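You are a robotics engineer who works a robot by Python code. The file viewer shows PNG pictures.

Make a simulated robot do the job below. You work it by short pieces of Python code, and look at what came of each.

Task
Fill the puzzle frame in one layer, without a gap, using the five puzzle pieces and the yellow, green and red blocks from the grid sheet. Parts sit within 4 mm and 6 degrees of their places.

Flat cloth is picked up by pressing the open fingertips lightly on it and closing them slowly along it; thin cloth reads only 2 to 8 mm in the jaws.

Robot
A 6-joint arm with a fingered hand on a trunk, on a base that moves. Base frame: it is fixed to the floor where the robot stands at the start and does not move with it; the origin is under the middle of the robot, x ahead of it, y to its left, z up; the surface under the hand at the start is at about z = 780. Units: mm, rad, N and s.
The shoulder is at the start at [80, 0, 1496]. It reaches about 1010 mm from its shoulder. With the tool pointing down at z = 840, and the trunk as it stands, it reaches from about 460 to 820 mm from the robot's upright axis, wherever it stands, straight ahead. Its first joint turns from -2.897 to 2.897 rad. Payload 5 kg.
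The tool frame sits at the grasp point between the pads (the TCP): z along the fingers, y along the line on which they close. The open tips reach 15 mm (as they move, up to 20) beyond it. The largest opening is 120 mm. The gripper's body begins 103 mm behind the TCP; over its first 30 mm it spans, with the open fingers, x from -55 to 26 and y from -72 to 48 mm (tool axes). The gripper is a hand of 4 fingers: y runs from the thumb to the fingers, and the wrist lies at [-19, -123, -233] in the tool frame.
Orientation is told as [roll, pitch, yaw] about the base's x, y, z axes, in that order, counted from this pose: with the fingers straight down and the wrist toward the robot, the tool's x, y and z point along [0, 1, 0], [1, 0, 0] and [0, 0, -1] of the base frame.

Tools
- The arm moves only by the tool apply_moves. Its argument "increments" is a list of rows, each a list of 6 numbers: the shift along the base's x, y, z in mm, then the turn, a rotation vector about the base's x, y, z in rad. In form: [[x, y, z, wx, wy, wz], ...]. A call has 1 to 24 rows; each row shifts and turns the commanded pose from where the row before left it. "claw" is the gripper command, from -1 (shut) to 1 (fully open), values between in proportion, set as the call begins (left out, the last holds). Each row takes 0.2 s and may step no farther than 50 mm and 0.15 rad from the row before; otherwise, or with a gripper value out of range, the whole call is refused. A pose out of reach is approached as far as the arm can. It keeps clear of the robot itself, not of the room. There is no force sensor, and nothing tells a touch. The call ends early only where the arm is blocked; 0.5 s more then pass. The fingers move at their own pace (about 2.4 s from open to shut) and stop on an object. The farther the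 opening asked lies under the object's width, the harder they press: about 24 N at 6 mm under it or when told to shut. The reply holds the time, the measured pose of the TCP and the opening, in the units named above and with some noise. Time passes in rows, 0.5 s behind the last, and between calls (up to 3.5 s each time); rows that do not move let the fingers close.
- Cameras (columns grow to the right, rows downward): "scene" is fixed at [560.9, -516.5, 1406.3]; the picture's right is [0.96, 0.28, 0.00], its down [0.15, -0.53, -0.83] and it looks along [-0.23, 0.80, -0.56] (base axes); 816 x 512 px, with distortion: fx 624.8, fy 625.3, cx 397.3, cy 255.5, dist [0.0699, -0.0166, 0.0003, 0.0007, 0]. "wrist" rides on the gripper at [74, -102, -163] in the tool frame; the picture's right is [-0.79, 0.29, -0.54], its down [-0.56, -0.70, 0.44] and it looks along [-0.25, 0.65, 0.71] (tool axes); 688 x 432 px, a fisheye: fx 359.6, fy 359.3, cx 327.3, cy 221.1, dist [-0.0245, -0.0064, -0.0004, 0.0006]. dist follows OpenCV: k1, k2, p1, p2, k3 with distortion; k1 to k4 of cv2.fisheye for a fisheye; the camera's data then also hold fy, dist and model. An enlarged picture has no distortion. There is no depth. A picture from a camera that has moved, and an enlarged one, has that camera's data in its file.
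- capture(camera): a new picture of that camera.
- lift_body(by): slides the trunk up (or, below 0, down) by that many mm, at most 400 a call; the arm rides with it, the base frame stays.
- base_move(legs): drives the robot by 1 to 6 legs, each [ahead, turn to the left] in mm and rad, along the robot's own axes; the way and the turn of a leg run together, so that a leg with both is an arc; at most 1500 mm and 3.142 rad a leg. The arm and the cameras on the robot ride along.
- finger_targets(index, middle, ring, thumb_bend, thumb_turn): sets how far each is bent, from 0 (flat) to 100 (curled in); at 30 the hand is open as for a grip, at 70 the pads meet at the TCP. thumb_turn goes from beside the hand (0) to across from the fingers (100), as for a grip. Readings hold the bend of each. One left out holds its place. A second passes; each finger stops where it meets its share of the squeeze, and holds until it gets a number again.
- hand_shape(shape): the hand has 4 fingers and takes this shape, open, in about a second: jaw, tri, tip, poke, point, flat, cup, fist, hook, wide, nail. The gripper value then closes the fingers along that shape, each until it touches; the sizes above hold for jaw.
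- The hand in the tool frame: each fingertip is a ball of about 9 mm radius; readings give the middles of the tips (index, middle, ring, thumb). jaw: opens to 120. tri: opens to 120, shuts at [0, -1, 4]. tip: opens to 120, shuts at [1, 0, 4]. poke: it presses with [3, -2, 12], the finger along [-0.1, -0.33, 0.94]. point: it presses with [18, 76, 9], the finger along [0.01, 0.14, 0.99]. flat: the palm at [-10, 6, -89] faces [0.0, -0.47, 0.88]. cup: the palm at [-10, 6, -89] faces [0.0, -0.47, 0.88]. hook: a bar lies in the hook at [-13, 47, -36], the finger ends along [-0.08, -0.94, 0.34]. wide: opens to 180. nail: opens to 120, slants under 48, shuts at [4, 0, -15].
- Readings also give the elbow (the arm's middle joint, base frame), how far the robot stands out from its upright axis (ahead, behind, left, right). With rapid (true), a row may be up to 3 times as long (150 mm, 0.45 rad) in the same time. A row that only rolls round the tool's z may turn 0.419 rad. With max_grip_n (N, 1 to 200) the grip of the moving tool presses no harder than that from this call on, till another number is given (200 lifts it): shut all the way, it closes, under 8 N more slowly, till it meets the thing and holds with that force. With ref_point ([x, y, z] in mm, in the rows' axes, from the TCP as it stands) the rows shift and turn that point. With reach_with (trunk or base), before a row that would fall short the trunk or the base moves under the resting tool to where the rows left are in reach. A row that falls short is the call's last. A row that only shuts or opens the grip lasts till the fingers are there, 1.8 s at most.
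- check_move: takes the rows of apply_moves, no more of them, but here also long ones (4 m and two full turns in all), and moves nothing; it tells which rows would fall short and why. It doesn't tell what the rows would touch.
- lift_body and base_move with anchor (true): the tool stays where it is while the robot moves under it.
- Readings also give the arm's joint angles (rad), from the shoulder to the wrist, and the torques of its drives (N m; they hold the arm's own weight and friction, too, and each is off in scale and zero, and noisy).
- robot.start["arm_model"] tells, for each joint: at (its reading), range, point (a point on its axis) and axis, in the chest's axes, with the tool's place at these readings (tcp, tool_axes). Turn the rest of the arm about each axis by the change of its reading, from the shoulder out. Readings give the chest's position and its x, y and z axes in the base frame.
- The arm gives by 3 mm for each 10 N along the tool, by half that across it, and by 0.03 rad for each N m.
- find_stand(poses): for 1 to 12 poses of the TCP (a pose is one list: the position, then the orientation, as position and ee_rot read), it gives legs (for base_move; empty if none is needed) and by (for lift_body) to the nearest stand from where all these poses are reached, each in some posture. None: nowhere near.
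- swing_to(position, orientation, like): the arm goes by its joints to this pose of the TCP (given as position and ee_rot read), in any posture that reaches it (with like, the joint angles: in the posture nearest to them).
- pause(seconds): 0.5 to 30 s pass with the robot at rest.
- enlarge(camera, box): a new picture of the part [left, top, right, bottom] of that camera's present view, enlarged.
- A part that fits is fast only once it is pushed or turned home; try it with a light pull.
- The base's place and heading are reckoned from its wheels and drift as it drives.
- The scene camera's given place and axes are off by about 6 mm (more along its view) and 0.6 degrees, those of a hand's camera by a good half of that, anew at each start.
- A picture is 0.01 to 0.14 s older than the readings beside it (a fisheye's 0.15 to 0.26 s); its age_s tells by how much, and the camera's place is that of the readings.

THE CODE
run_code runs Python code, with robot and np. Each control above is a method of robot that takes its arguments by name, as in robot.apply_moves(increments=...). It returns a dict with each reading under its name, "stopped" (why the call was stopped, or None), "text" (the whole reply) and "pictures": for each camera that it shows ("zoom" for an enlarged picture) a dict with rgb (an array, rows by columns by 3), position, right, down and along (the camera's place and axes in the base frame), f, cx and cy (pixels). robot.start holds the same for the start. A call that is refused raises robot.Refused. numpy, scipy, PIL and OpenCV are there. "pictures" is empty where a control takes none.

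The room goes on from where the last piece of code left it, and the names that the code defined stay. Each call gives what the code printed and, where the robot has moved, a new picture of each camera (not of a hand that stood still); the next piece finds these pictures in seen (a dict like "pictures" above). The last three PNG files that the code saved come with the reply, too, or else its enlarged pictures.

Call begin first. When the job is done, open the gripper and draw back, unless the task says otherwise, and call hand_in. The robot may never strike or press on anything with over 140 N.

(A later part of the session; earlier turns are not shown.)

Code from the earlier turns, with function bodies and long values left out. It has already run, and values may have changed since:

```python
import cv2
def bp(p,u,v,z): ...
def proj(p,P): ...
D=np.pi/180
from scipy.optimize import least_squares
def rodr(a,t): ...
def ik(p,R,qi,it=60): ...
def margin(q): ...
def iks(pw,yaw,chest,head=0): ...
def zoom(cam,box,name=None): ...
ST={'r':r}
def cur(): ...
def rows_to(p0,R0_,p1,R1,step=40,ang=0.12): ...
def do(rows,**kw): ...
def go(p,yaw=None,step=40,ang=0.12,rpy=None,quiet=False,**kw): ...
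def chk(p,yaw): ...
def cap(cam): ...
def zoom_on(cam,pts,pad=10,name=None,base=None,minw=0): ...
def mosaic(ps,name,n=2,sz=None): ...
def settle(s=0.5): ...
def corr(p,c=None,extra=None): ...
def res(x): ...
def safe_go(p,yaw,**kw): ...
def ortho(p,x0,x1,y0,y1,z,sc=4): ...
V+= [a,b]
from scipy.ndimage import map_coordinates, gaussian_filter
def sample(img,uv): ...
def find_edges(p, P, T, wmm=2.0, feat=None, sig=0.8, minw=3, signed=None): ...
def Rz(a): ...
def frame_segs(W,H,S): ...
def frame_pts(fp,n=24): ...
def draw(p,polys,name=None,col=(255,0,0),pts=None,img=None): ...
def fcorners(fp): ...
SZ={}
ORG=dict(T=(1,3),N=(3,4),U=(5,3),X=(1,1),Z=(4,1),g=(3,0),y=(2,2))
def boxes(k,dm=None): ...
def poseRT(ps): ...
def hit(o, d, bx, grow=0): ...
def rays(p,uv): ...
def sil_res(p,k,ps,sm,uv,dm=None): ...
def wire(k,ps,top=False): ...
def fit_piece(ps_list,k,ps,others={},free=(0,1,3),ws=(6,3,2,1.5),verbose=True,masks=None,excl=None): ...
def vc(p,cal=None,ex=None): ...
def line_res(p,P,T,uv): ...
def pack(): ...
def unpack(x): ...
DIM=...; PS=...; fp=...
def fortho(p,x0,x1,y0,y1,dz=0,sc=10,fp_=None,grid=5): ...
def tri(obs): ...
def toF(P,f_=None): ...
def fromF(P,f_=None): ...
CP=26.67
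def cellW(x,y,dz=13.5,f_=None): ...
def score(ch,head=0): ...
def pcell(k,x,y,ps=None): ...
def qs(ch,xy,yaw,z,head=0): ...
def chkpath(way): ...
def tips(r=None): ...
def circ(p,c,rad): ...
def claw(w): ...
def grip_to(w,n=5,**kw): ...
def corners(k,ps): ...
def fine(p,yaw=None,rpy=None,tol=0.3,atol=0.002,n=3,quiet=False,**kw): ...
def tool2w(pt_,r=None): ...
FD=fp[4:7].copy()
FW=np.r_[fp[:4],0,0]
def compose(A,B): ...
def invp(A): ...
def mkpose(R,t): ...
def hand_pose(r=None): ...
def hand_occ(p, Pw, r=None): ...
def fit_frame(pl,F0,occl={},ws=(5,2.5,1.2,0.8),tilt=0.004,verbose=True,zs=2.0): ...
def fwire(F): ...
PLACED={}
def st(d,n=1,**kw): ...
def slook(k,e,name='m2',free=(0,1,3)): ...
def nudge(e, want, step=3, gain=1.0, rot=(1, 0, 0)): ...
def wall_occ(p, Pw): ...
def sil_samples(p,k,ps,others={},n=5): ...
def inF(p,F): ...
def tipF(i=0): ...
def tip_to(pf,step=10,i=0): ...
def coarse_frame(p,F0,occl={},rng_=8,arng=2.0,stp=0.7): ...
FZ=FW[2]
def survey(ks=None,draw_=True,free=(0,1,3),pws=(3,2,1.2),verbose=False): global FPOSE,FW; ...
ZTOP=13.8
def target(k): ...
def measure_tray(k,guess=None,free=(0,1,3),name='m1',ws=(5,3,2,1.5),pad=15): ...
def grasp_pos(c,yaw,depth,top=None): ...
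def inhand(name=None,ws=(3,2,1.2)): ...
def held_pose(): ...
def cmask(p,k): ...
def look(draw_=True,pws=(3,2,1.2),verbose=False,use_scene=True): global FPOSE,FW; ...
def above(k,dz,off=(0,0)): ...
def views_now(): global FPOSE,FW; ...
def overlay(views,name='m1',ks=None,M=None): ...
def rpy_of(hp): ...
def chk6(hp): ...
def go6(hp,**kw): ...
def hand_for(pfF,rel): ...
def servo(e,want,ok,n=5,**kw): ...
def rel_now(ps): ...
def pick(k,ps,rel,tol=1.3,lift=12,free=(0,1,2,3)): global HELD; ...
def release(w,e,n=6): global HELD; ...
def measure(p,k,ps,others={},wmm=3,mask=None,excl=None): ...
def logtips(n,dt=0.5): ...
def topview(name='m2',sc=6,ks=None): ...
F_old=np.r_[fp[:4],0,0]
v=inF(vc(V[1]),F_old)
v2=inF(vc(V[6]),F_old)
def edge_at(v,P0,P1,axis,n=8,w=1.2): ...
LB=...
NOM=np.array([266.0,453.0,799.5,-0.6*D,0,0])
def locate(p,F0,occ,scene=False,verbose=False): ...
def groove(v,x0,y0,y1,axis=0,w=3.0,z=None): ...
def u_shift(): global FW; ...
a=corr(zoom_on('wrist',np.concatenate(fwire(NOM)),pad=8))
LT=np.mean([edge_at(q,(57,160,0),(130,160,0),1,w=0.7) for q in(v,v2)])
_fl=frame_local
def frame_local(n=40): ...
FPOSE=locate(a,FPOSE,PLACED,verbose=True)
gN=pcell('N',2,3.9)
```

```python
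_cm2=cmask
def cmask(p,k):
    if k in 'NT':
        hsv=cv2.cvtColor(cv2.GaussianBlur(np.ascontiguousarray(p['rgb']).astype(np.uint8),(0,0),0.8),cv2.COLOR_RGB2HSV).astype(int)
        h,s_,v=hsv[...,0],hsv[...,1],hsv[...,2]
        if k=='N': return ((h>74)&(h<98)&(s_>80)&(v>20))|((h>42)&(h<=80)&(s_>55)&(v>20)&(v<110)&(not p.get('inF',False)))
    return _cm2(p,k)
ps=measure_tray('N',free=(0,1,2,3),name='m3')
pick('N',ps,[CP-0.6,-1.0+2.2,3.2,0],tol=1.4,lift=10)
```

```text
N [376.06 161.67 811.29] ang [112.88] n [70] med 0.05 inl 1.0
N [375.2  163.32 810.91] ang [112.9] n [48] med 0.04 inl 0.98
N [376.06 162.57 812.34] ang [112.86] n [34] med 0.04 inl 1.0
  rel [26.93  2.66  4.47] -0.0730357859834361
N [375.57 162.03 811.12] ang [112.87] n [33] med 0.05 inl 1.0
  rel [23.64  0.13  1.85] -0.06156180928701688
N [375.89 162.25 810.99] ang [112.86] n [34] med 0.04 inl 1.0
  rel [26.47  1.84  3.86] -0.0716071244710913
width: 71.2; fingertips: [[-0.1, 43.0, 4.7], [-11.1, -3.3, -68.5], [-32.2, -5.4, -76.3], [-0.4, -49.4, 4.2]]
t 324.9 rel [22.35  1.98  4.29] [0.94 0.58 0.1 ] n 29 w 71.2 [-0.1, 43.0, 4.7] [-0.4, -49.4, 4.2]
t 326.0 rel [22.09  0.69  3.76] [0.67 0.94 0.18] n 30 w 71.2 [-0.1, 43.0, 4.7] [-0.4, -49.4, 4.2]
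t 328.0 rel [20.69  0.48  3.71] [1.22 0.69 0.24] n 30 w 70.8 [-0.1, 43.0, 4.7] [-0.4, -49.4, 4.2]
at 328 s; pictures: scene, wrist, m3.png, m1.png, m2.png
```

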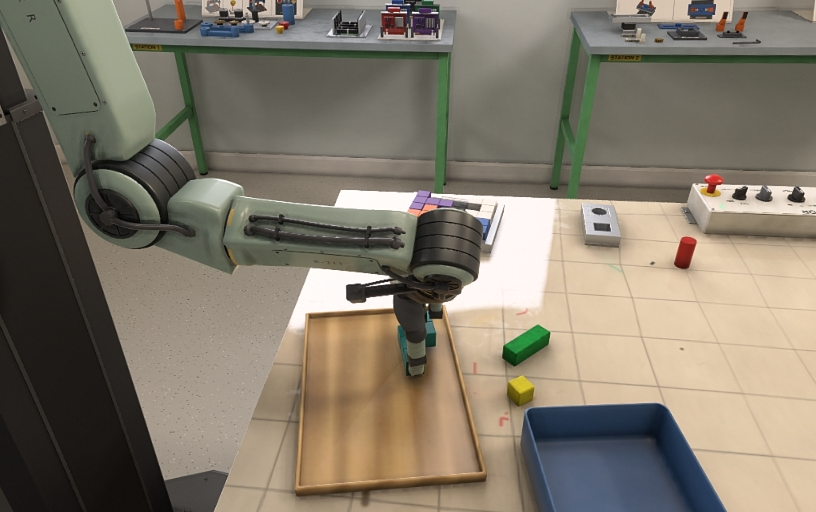

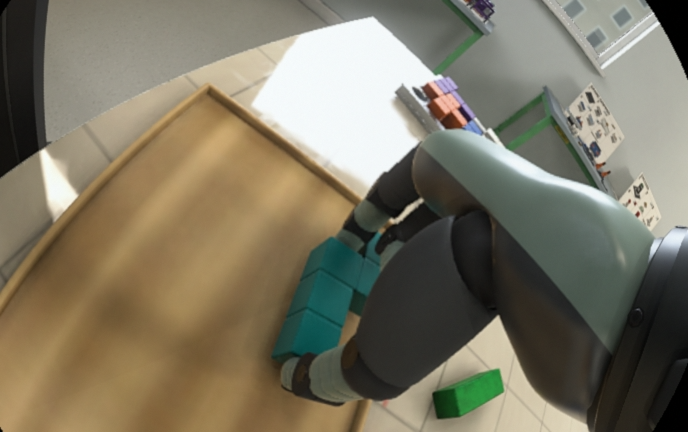

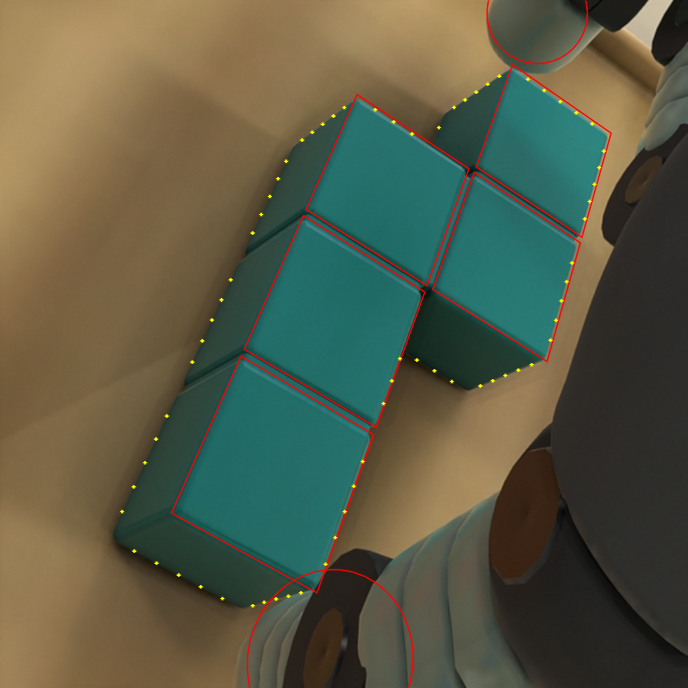

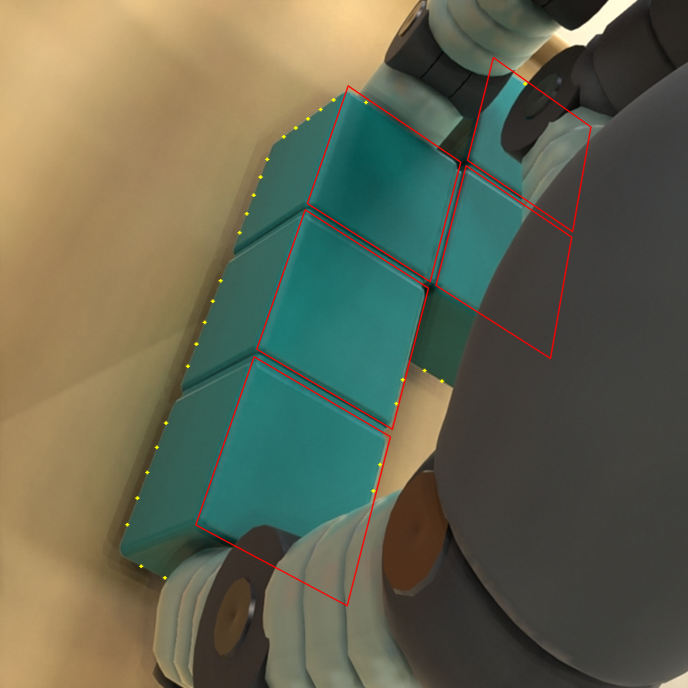

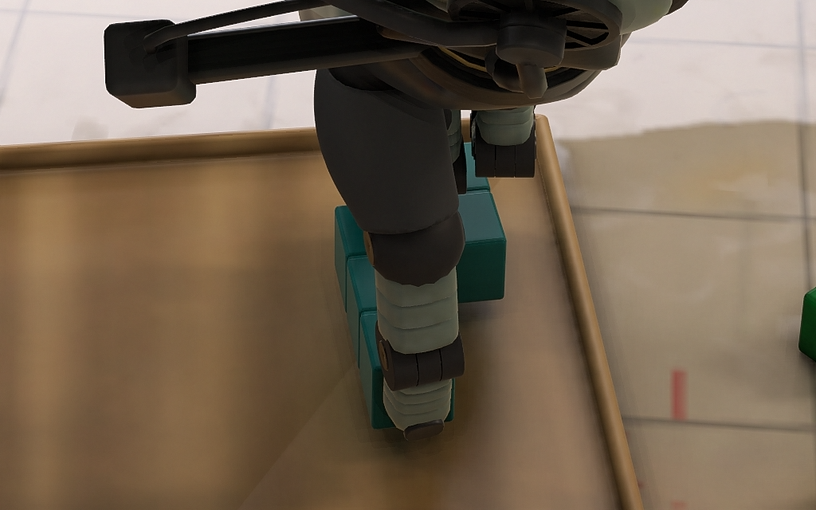

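```python
safe_go(cur()[0]*[1,1,0]+[0,0,850],113,step=12)
safe_go((440,320,862),50,step=25,ang=0.09)
ST['r']=robot.lift_body(by=-35,anchor=True);inhand()
p_,y_=above('N',36,(0.15,-0.3))
safe_go(p_+[0,0,10],y_,step=25,ang=0.09);safe_go(p_,y_);settle()
e=look(verbose=True)
nudge(e,(0.15,-0.3,29,0),rot=(1,1,1));e=look()
```

```text
at [388.1, 135.2, 849.7] [-0.002, 0.001, 1.971] w 70.6 q [-0.079, 0.031, 0.0, 1.655, 0.637, -1.855, -1.763] chest z 1486.8
at [440.4, 322.6, 861.8] [0.007, -0.009, 0.87] w 70.6 q [-0.593, 0.0, 0.0, 1.719, 0.197, -1.093, -0.311] chest z 1486.8
t 333.2 rel [23.74  0.62  3.04] [1.19 0.82 0.45] n 31 w 70.6 [-0.1, 43.0, 4.7] [-0.4, -49.4, 4.2]
at [350.3, 584.4, 856.7] [-0.001, 0.005, -0.036] w 70.6 q [-1.286, 0.574, 0.0, 0.974, -0.628, -1.405, 1.381] chest z 1456.6
at [349.8, 585.8, 846.2] [0.001, -0.002, -0.034] w 70.6 q [-1.29, 0.581, 0.0, 0.93, -0.639, -1.374, 1.407] chest z 1457.1
  locate wrist [ 2  4 18 12  0  0 12 13] [265.61 453.18 800.47] [-0.93  0.65  0.26]
N [106.08 134.17  48.92] ang [0.05 0.67 0.13] n [31] med 0.03 inl 1.0
  locate scene [26 40  8 39  2  4  6  0] [266.48 452.29 800.35] [-0.56 -0.    0.01]
N [106.35 133.97  48.52] ang [ 0.1   0.83 -0.06] n [31, 37] med 0.04 inl 1.0
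t 337.3 err [-1.   -0.05 34.72] deg [ 0.1   0.83 -0.06] | wrist [-1.27  0.16 35.12] | relz 3.9 w 70.6 n [31, 37]
t 338.0 err [ 0.5  -0.34 29.69] deg [-0.22  0.45  0.03] | wrist [ 0.09  0.02 30.08] | relz 3.1 w 70.6 n [31, 37]
at 338 s; pictures: scene, wrist, m1.png
```

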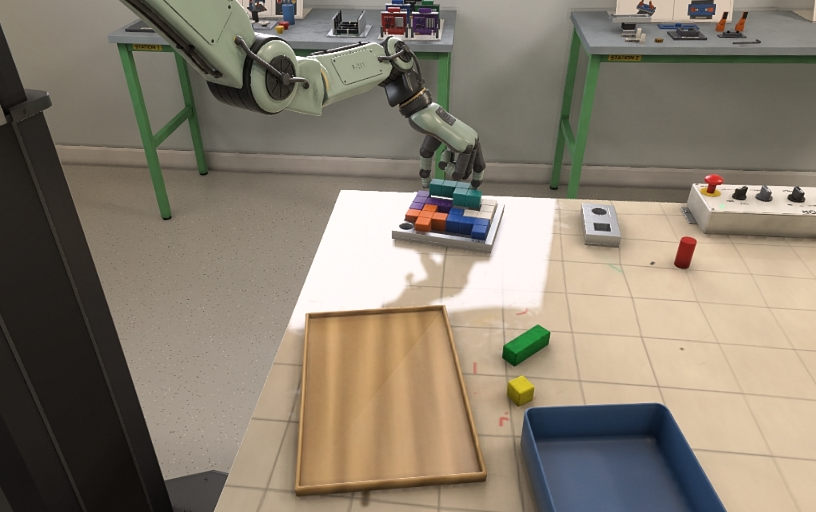

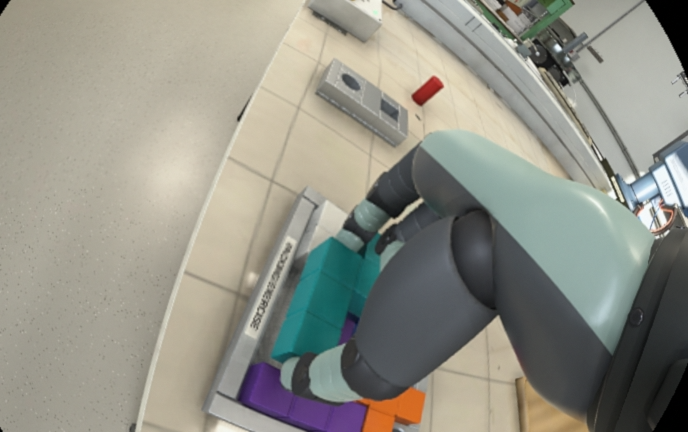

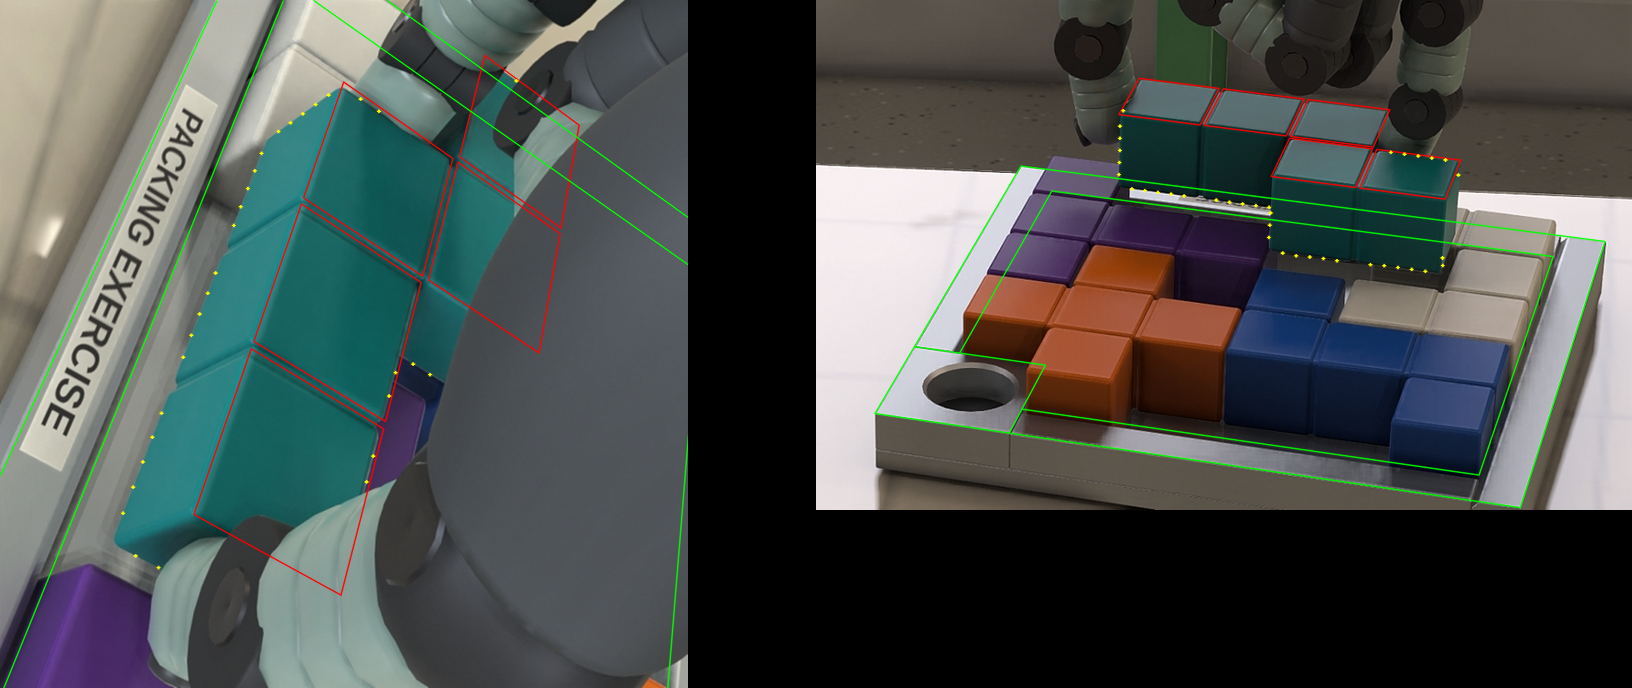

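```python
okN=lambda e:abs(e[0]-0.15)<0.9 and abs(e[1]+0.25)<0.65 and abs(e[3])<0.6*D
nudge(e,(0.15,-0.25,27,0));e=look(draw_=False)
e=servo(e,(0.15,-0.25,26.8,0),okN)
nudge(e,(0.15,-0.25,22.5,0));e=look(draw_=False)
if e[2]<24.5 and np.abs(e[4:]).max()<2.5*D:
    nudge(e,(0.15,-0.25,18.5,0));e=look(draw_=False)
e=look();print(tipF(0),tipF(3))
```

```text
t 338.6 err [ 0.67 -1.01 26.81] deg [-0.12  0.64  0.09] | wrist [ 0.31 -0.36 27.73] | relz 2.6 w 70.6 n [31, 35]
t 339.0 err [ 0.28 -0.14 26.74] deg [-0.27 -0.08  0.28] | wrist [ 0.33 -0.22 26.4 ] | relz 3.2 w 70.6 n [31, 35]
t 339.6 err [-0.61  0.34 24.2 ] deg [0.36 1.4  0.09] | wrist [-0.4   1.03 24.58] | relz 3.4 w 70.5 n [29, 22]
  frame shift in scene [ 0.25 -0.77]
t 340.3 err [ 0.44  0.28 18.25] deg [-0.17  0.73  1.69] | wrist [-0.97  0.93 19.63] | relz 2.2 w 70.5 n [27, 12]
  locate scene [15 40  2 39  1  2  2  1] [266.42 452.38 800.22] [-0.53 -0.    0.  ]
  frame shift in scene [-0.26  0.82]
t 340.3 err [ 0.2   0.46 18.54] deg [0.04 0.54 1.16] | wrist [-0.88  0.94 19.61] | relz 2.4 w 70.5 n [27, 13]
[125.38 131.42  24.94] [ 32.6  133.7   25.32]
at 340 s; pictures: scene, wrist, m1.png
```

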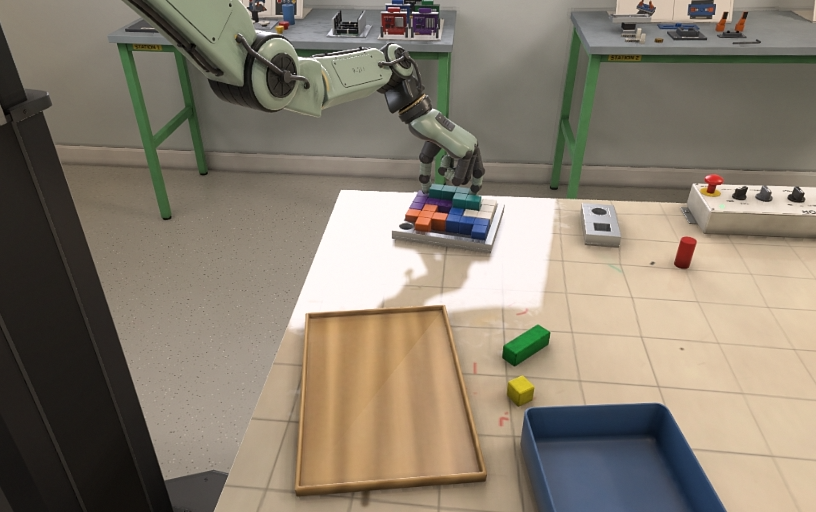

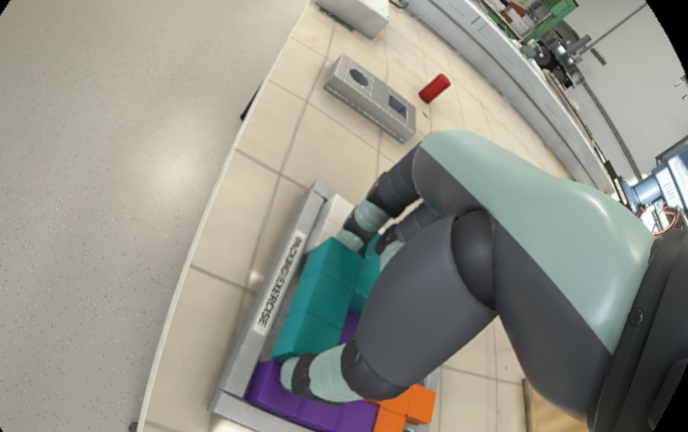

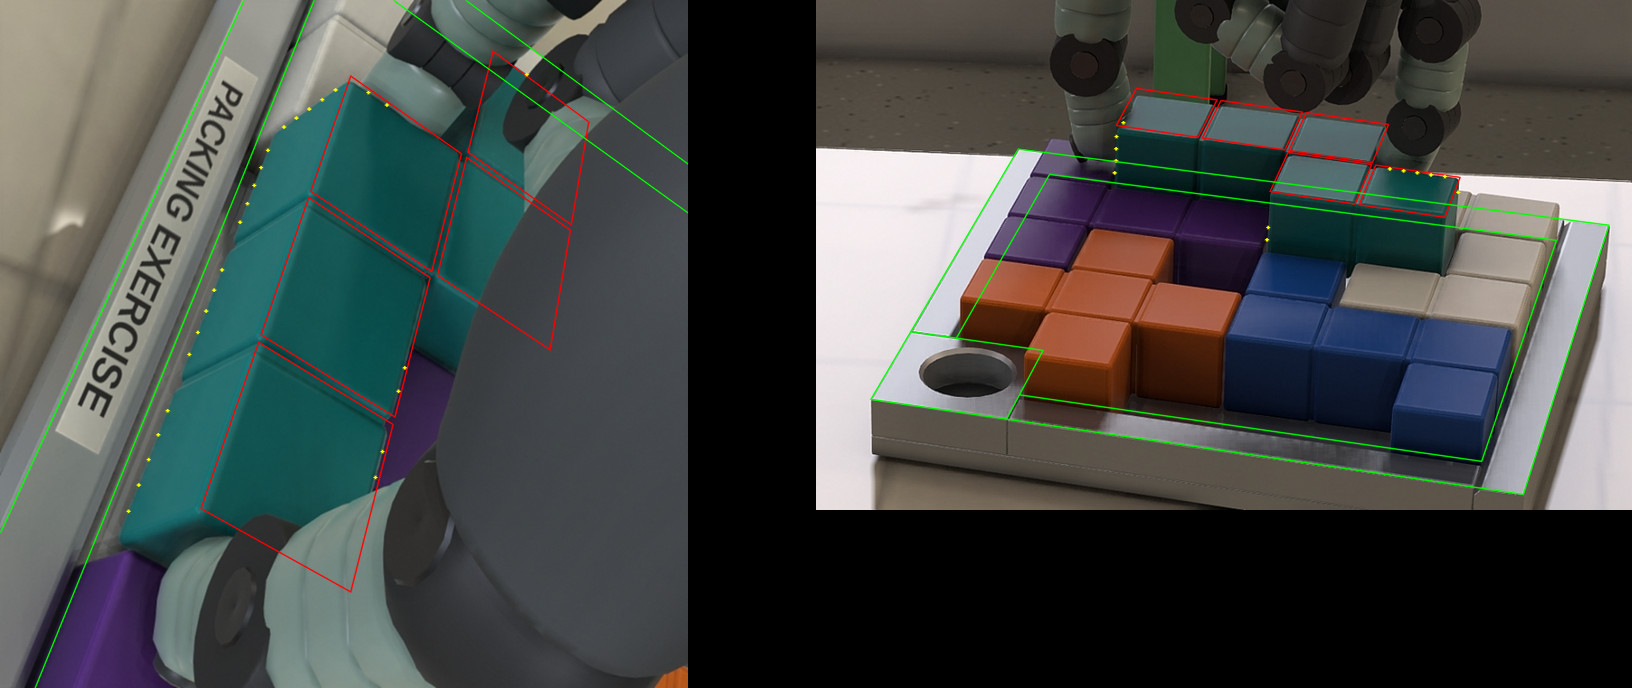

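```python
nudge(e,(0.15,-0.2,17.8,0));e=look(draw_=False)
release(102,e)
```

```text
frame shift in scene [ 0.26 -0.87]
t 340.7 err [ 0.85  0.47 17.49] deg [0.03 0.05 0.74] | wrist [-0.05  0.93 18.39] | relz 2.8 w 70.6 n [27, 13]
w 101.5 tips [0.3, 60.5, 5.1] [-0.3, -62.0, 2.7]
  N err [ 0.78 -4.25 -6.65] deg [  3.69  17.83 -12.63] n [3, 1]
  frame in scene: shift [-0.19  2.17] deg -0.0
[ 20.56 133.48  24.49] [143.05 131.26  22.23]
at 343 s; pictures: scene, wrist, m1.png
```

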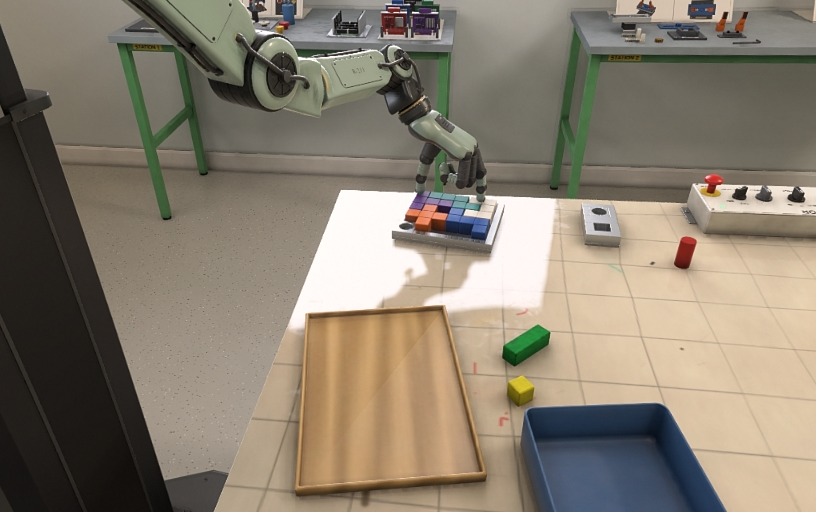

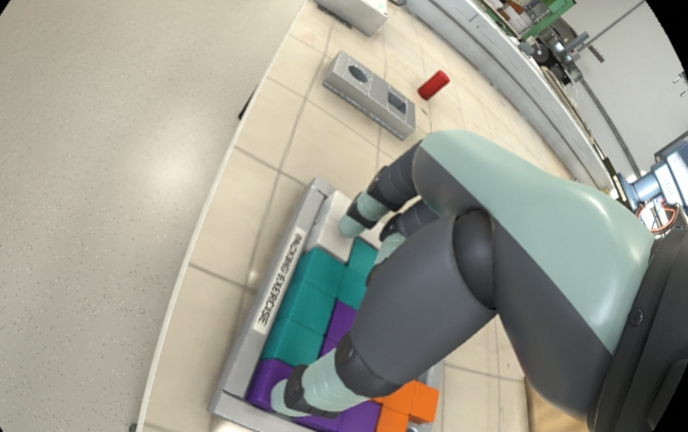

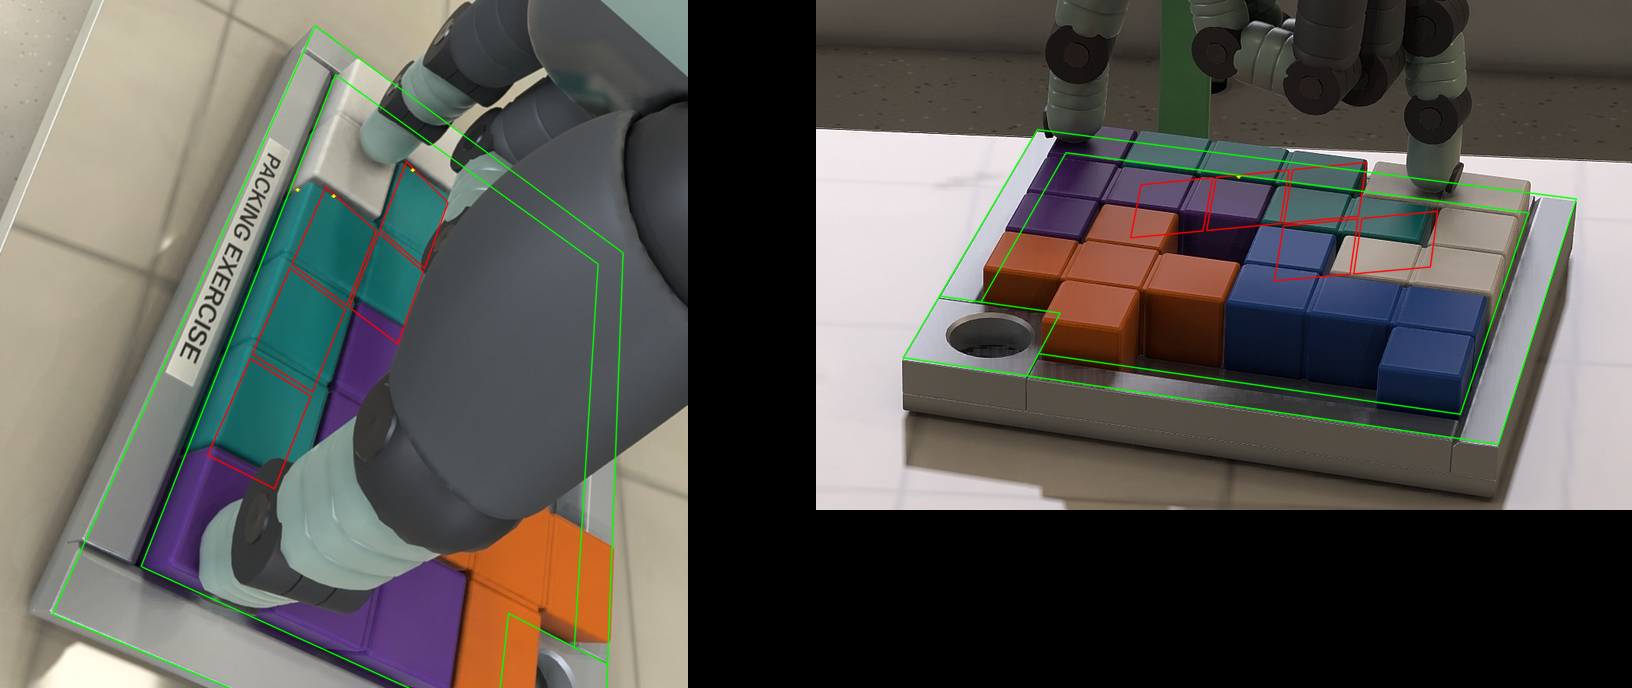

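```python
PLACED['N']=target('N')+[0.3,0,0,0,0,0]
FW=np.array([266.44,452.28,FZ,-0.53*D,0,0])
go(cur()[0]+[0,0,25],step=8);safe_go((455,510,885),25);settle()
topview('m2')
DIM0=dict(DIM)
_boxes=boxes
def boxes(k,dm=None):
    if k=='g': return [(np.array([0,0,-12.5]),np.array([37.5,12.5,12.5]))]
    if k=='y': return [(np.array([0,0,-12.5]),np.array([12.5,12.5,12.5]))]
    return _boxes(k,dm)
grip_to(88,n=4)
safe_go((*PS['g'][:2],845),56.3);settle()
ps=measure_tray('g',guess=PS['g']+[0,0,1,0],free=(0,1,2,3))
```

```text
at [351.8, 585.5, 851.2] [-0.014, 0.0, -0.034] w 101.2 q [-1.288, 0.595, 0.0, 0.923, -0.639, -1.393, 1.393] chest z 1457.1
at [454.1, 510.5, 885.8] [0.0, 0.0, 0.442] w 101.2 q [-0.988, 0.375, 0.0, 1.386, -0.342, -1.21, 0.574] chest z 1456.7
w 86.2 tips [-0.2, 51.8, 5.2] [0.7, -53.5, 3.8]
at [543.8, 206.9, 846.8] [-0.003, -0.003, 0.983] w 86.2 q [-0.211, 0.15, 0.0, 1.59, 0.457, -1.272, -0.805] chest z 1456.7
g [544.52 205.71 803.2 ] ang [55.4] n [45] med 0.17 inl 0.9
at 350 s; pictures: scene, wrist, m2.png, m1.png
```

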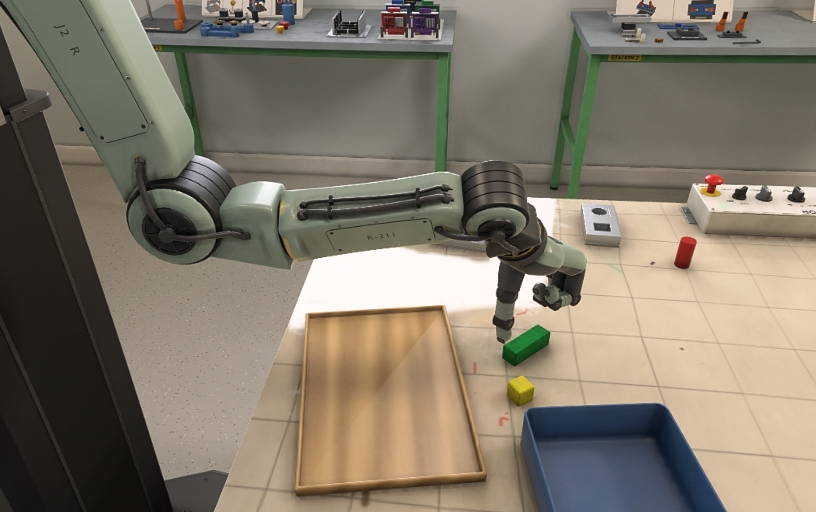

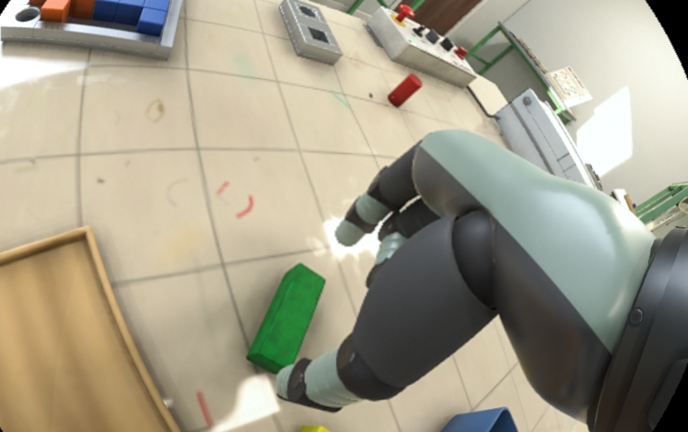

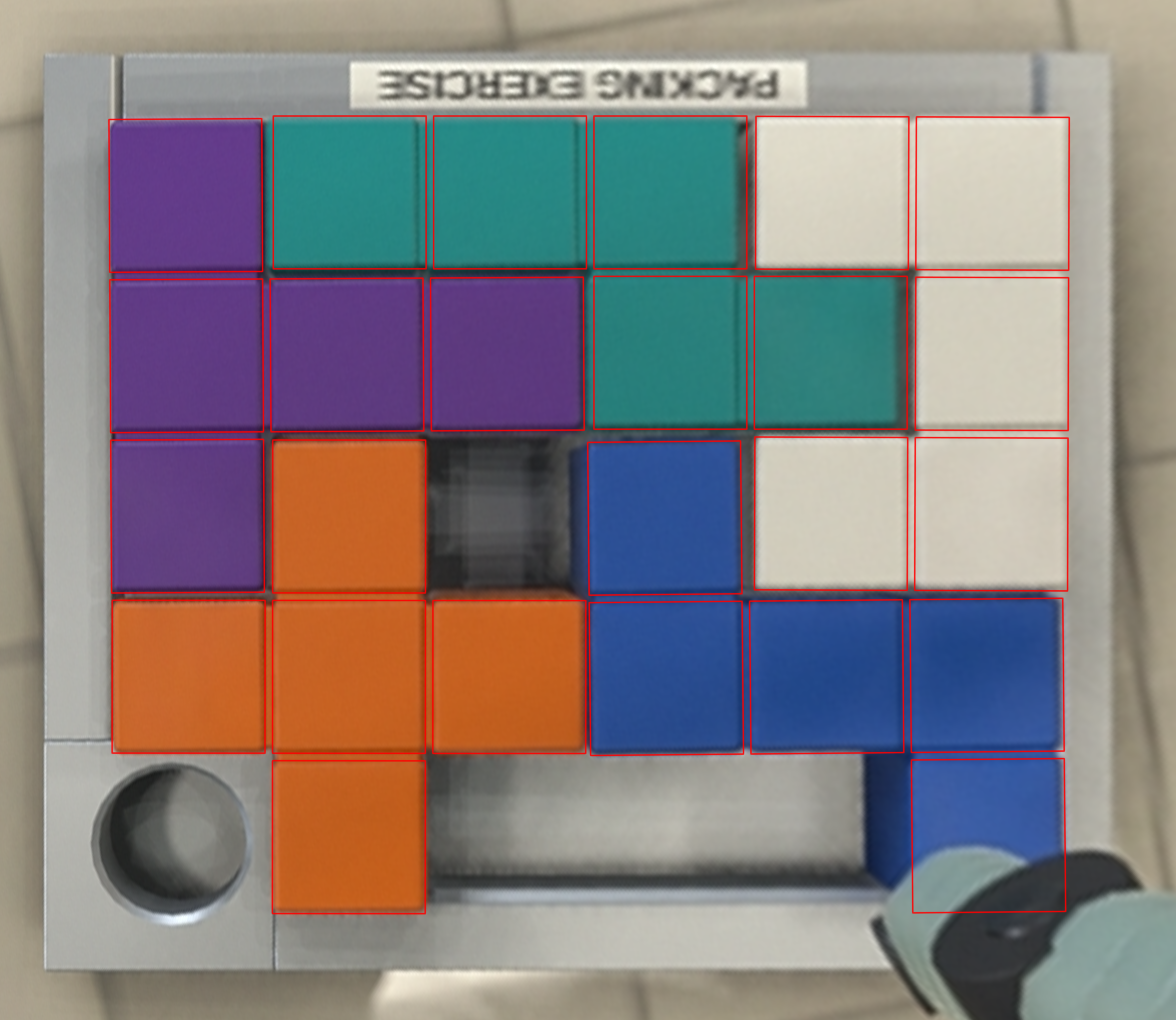

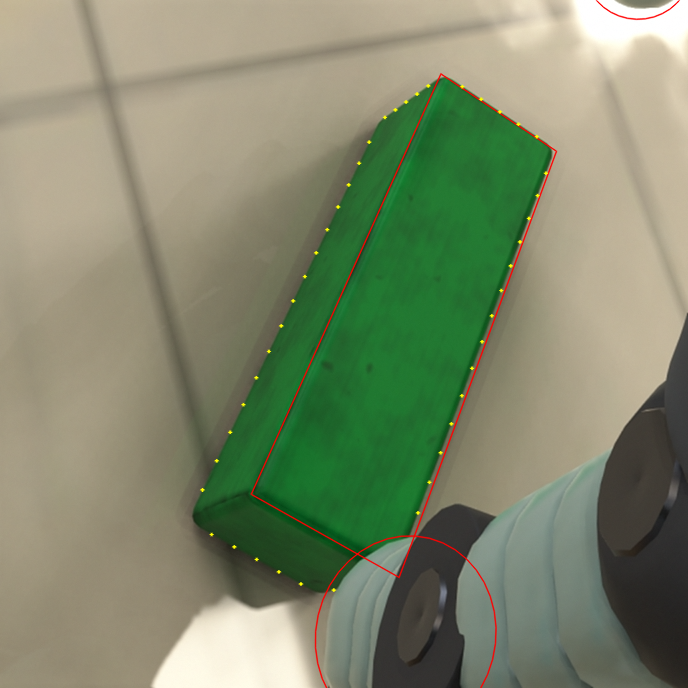

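```python
PLACED['N']=target('N')+[-0.9,0,0,0,0,0]
GD=dict(g=[75.,25.,25.],y=[25.,25.,25.])
def boxes(k,dm=None):
    if k in GD:
        L,W_,H_=GD[k];return [(np.array([0,0,-H_/2]),np.array([L/2,W_/2,H_/2]))]
    return _boxes(k,dm)
def fit_dims(k,views,pss):
    Ms=[measure(v,k,p_,{},2.0) for v,p_ in zip(views,pss)]
    def f(x):
        GD[k]=[x[0] if k=='g' else x[1],x[1],x[1]];r=[]
        for i,(v,m) in enumerate(zip(views,Ms)):
            q=x[3:7].copy();q[:3]+=x[7+3*i:10+3*i]
            r.append(sil_res(v,k,q,*m,dm=dict(DIM,r=x[2])))
        return np.concatenate(r+[x[7:]*0.25,[(x[2]-1.3)*0.3,(x[0]-75)*0.01]])
    s_=least_squares(f,np.r_[75,25,1.3,pss[0],np.zeros(3*len(views))],loss='soft_l1',f_scale=0.2);f(s_.x)
    print(s_.x,np.median(np.abs(s_.fun)));return s_.x
a=corr(zoom_on('wrist',corners('g',ps),pad=15))
psS,_=fit_piece([corr(SZ['g'])],'g',ps);ps3,_=fit_piece([vc(V[3])],'g',ps,ws=(3,2))
x=fit_dims('g',[a,corr(SZ['g']),vc(V[3])],[ps,psS,ps3]);print(GD)
```

```text
g [543.65 206.63 803.2 ] ang [55.26] n [50] med 0.33 inl 1.0
g [544.   206.22 803.2 ] ang [55.84] n [50] med 0.2 inl 0.72
[ 74.72  23.89   0.34 543.44 205.27 804.4    0.96  -0.39   0.03   1.38   0.25  -0.33  -0.3    0.11   0.29  -0.48] 0.05533933434027977
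{'g': [np.float64(74.71791200439482), np.float64(23.893176611507005), np.float64(23.893176611507005)], 'y': [25.0, 25.0, 25.0]}
at 350 s; pictures: 904_zoom.png
```

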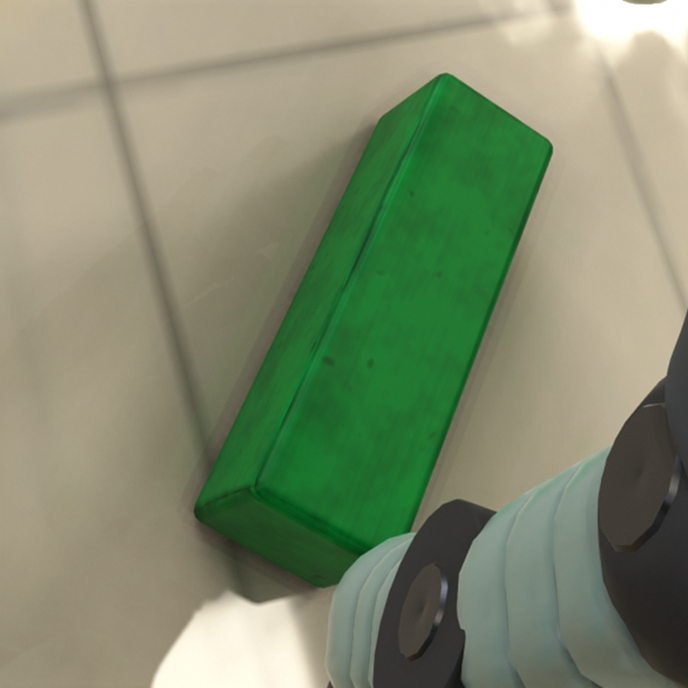

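```python
GD['g']=[75.2,24.45,24.45]
ps=measure_tray('g',guess=ps,free=(0,1,2,3))
pick('g',ps,[-0.6,-0.3,3.0,0],tol=1.4,lift=10)
```

```text
g [543.25 205.37 805.8 ] ang [55.11] n [46] med 0.03 inl 0.98
g [542.51 204.23 805.95] ang [55.09] n [43] med 0.03 inl 1.0
g [543.33 204.31 805.63] ang [55.2] n [41] med 0.01 inl 1.0
  rel [-1.   -2.69  3.84] 0.25556577970378264
g [544.06 203.39 805.53] ang [55.21] n [42] med 0.02 inl 1.0
  rel [-1.07 -0.95  3.53] 0.4930572384598914
width: 65.9; fingertips: [[-1.3, 41.3, 4.1], [-11.7, -3.3, -69.1], [-33.2, -6.1, -78.2], [-0.6, -46.1, 2.8]]
t 355.7 rel [-3.15  0.36  3.47] [ 0.02  0.27 -0.31] n 40 w 65.9 [-1.3, 41.3, 4.1] [-0.6, -46.1, 2.8]
t 356.8 rel [-2.14  1.02  1.9 ] [ 0.11  0.23 -0.41] n 40 w 65.9 [-1.3, 41.3, 4.1] [-0.6, -46.1, 2.8]
t 358.8 rel [-2.08  0.39  2.04] [ 1.19 -0.18 -0.38] n 40 w 65.6 [-0.1, 42.0, 3.5] [-1.3, -46.5, 3.0]
at 359 s; pictures: scene, wrist, m1.png, m2.png
```

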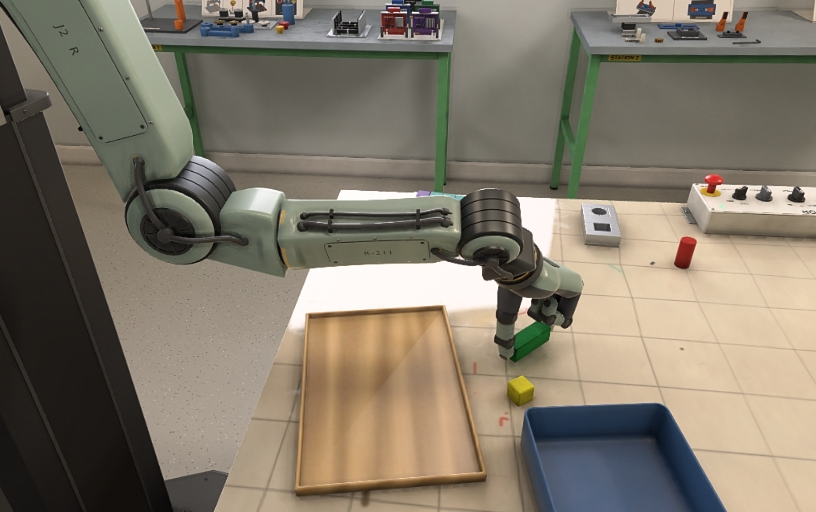

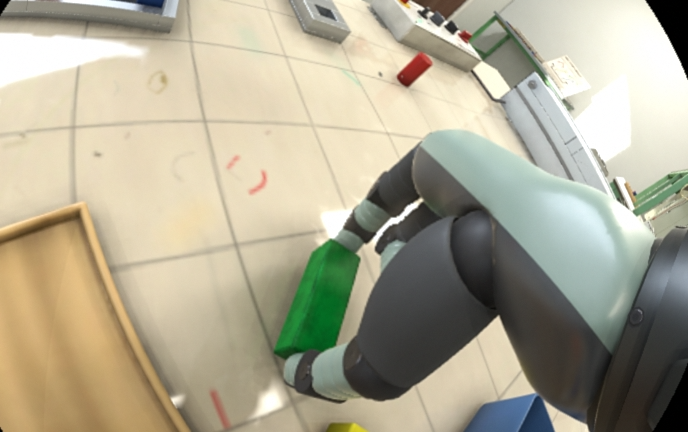

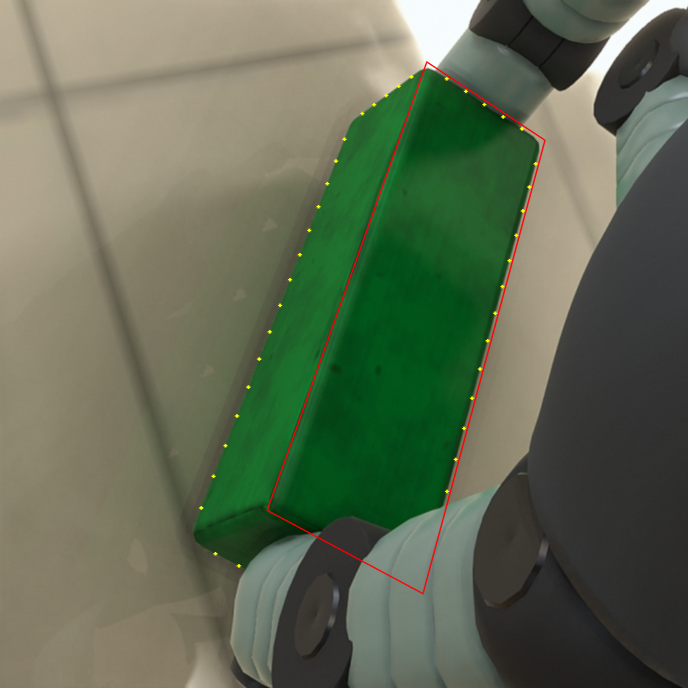

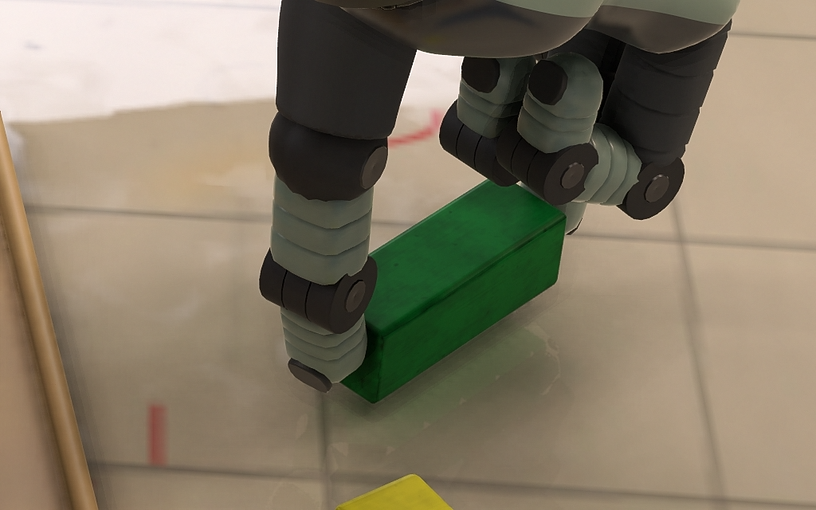

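```python
FWN=FW.copy();_locate=locate
def locate(p,F0,occ,scene=False,verbose=False):
    if not scene: return _locate(p,F0,occ,False,verbose)
    F,M=fit_frame([p],FWN,{k:compose(FWN,v) for k,v in occ.items()},ws=(0.8,0.5),tilt=0.0001,zs=0.03,verbose=verbose)
    if np.abs((F-FWN)[:2]).max()>1.2: print('  scene frame differs',(F-FWN)[:2])
    return F
def target(k): return np.array([14+CP*(ORG[k][0]+.5),14+CP*(ORG[k][1]+.5),ZTOP-(1.05 if k in'gy' else 0),0,0,0])
safe_go(cur()[0]*[1,1,0]+[0,0,835],55,step=12)
safe_go((400,400,848),0,step=25,ang=0.1)
p_,y_=above('g',33,(-0.1,-1.0))
safe_go(p_,y_,step=20);settle()
e=look(verbose=True)
nudge(e,(-0.1,-1.2,28.5,0),rot=(1,1,1));e=look()
```

```text
at [544.1, 203.8, 835.1] [-0.003, 0.002, 0.965] w 65.6 q [-0.213, 0.145, 0.0, 1.566, 0.447, -1.239, -0.799] chest z 1456.7
at [399.5, 400.5, 848.2] [0.0, -0.003, 0.0] w 65.6 q [-1.058, 0.141, 0.0, 1.607, -0.564, -1.417, 1.051] chest z 1456.5
at [376.8, 478.5, 843.1] [0.004, 0.005, -0.027] w 65.6 q [-1.175, 0.3, 0.0, 1.377, -0.595, -1.438, 1.211] chest z 1456.5
  locate wrist [10 14 37 40  3  0 12 13] [266.3  452.18 799.13] [-0.69  0.4  -0.39]
g [107.87  26.78  46.33] ang [-0.4   0.12  0.35] n [40] med 0.01 inl 1.0
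frame [266.42 452.26 800.26] [-0.54 -0.    0.  ] n [array([31, 40,  1, 39,  0,  0])] med 0.02 inl 1.0
g [108.42  25.98  45.16] ang [-0.41  1.31  0.48] n [40, 25] med 0.04 inl 0.96
t 363.9 err [ 1.07 -1.35 32.41] deg [-0.41  1.31  0.48] | wrist [ 0.53 -0.56 33.58] | relz 2.2 w 65.6 n [40, 25]
t 364.6 err [ 0.95 -2.35 28.34] deg [-0.52  0.78 -0.52] | wrist [-0.33 -0.94 30.26] | relz 0.1 w 65.6 n [40, 25]
at 365 s; pictures: scene, wrist, m1.png
```

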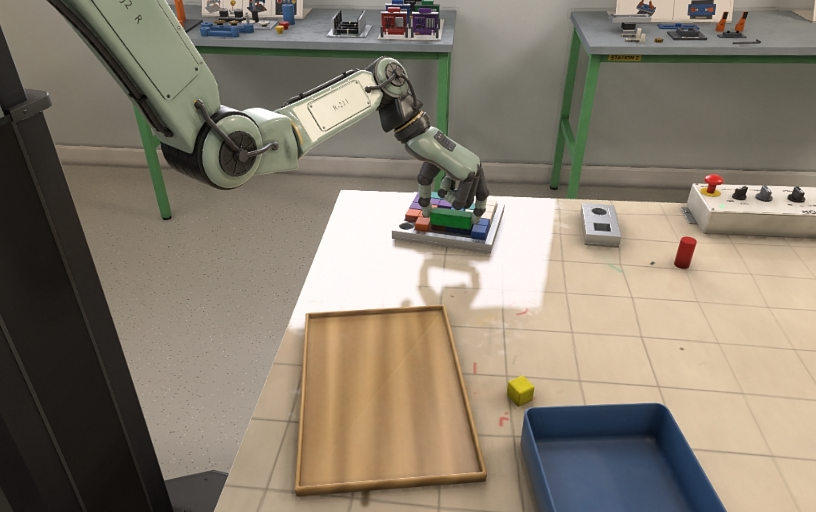

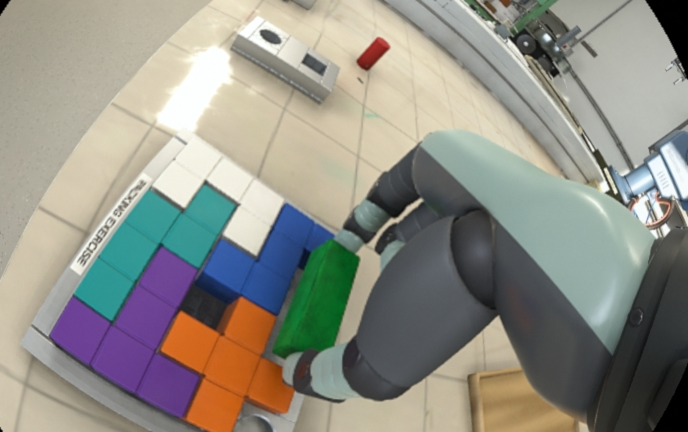

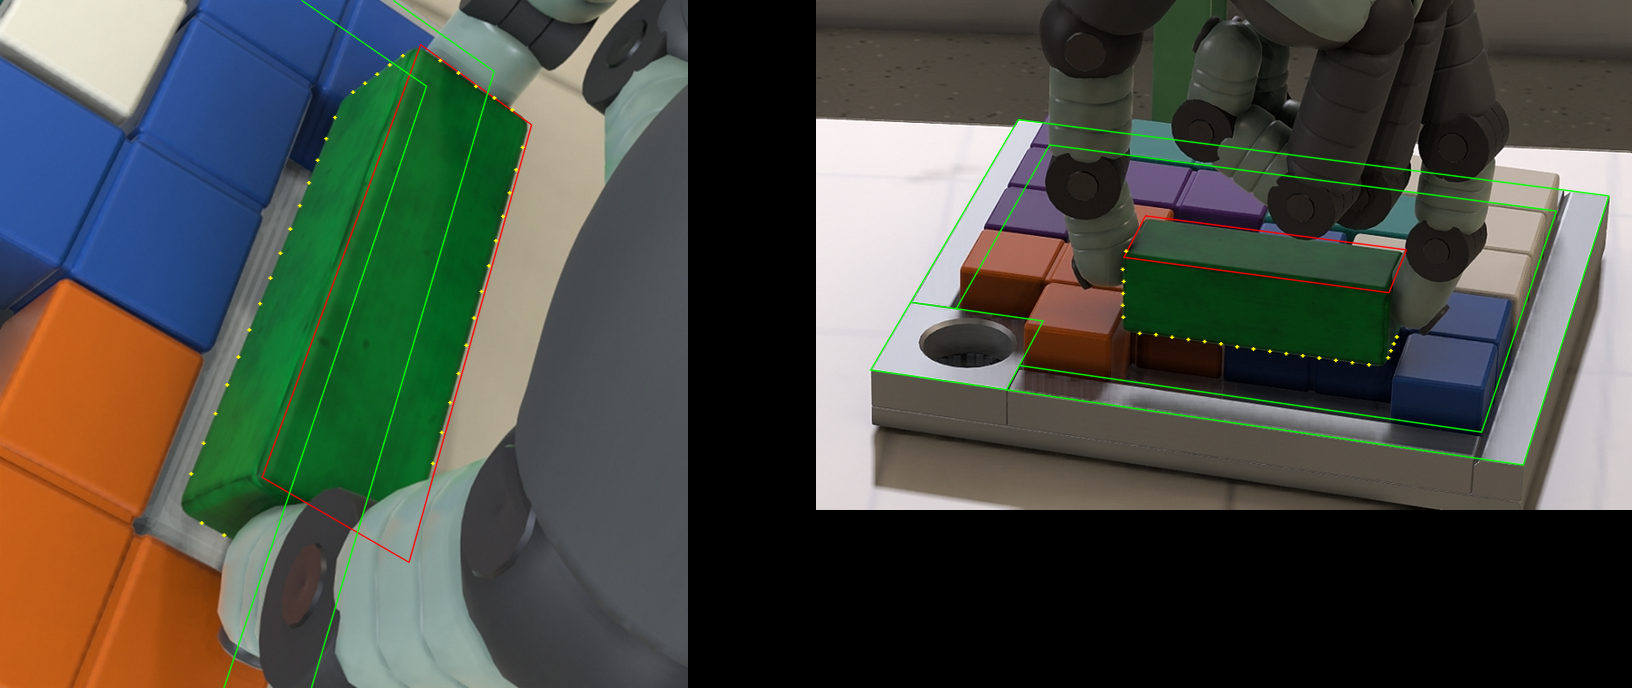

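```python
nudge(e,(0.3,-1.6,21,0));e=look(draw_=False)
nudge(e,(0.2,-0.3,17,0));e=look(draw_=False)
e=servo(e,(0.2,-0.3,16.3,0),lambda e:abs(e[0])<1.6 and -1.0<e[1]<0.8 and abs(e[3])<0.8*D and e[2]<17.5,n=3)
e=look();print(tipF(0),tipF(3))
```

```text
t 365.5 err [ 0.23 -2.29 21.98] deg [-0.09  0.47 -0.36] | wrist [-0.32 -0.89 23.85] | relz 0.2 w 65.6 n [36, 23]
t 366.2 err [-0.35 -0.14 18.  ] deg [ 0.8   6.89 -0.35] | wrist [-0.95  2.23 19.85] | relz 1.3 w 65.6 n [19, 24]
  scene frame differs [0.   1.23]
  frame shift in scene [0.01 1.24]
t 366.7 err [-0.68 -3.28 16.43] deg [ 0.9  21.48  0.32] | wrist [-0.5   2.2  19.23] | relz 0.5 w 65.6 n [14, 26]
  scene frame differs [0.   1.23]
t 367.3 err [ 0.29 -0.01 17.39] deg [0.34 7.7  0.07] | wrist [ 0.6   2.02 18.39] | relz 1.8 w 65.2 n [20, 23]
  scene frame differs [0.   1.23]
t 367.3 err [ 0.31  0.01 17.42] deg [0.35 7.33 0.07] | wrist [ 0.72  1.71 18.  ] | relz 1.9 w 65.2 n [20, 23]
[151.11  26.19  24.7 ] [62.91 27.69 25.53]
at 367 s; pictures: scene, wrist, m1.png
```

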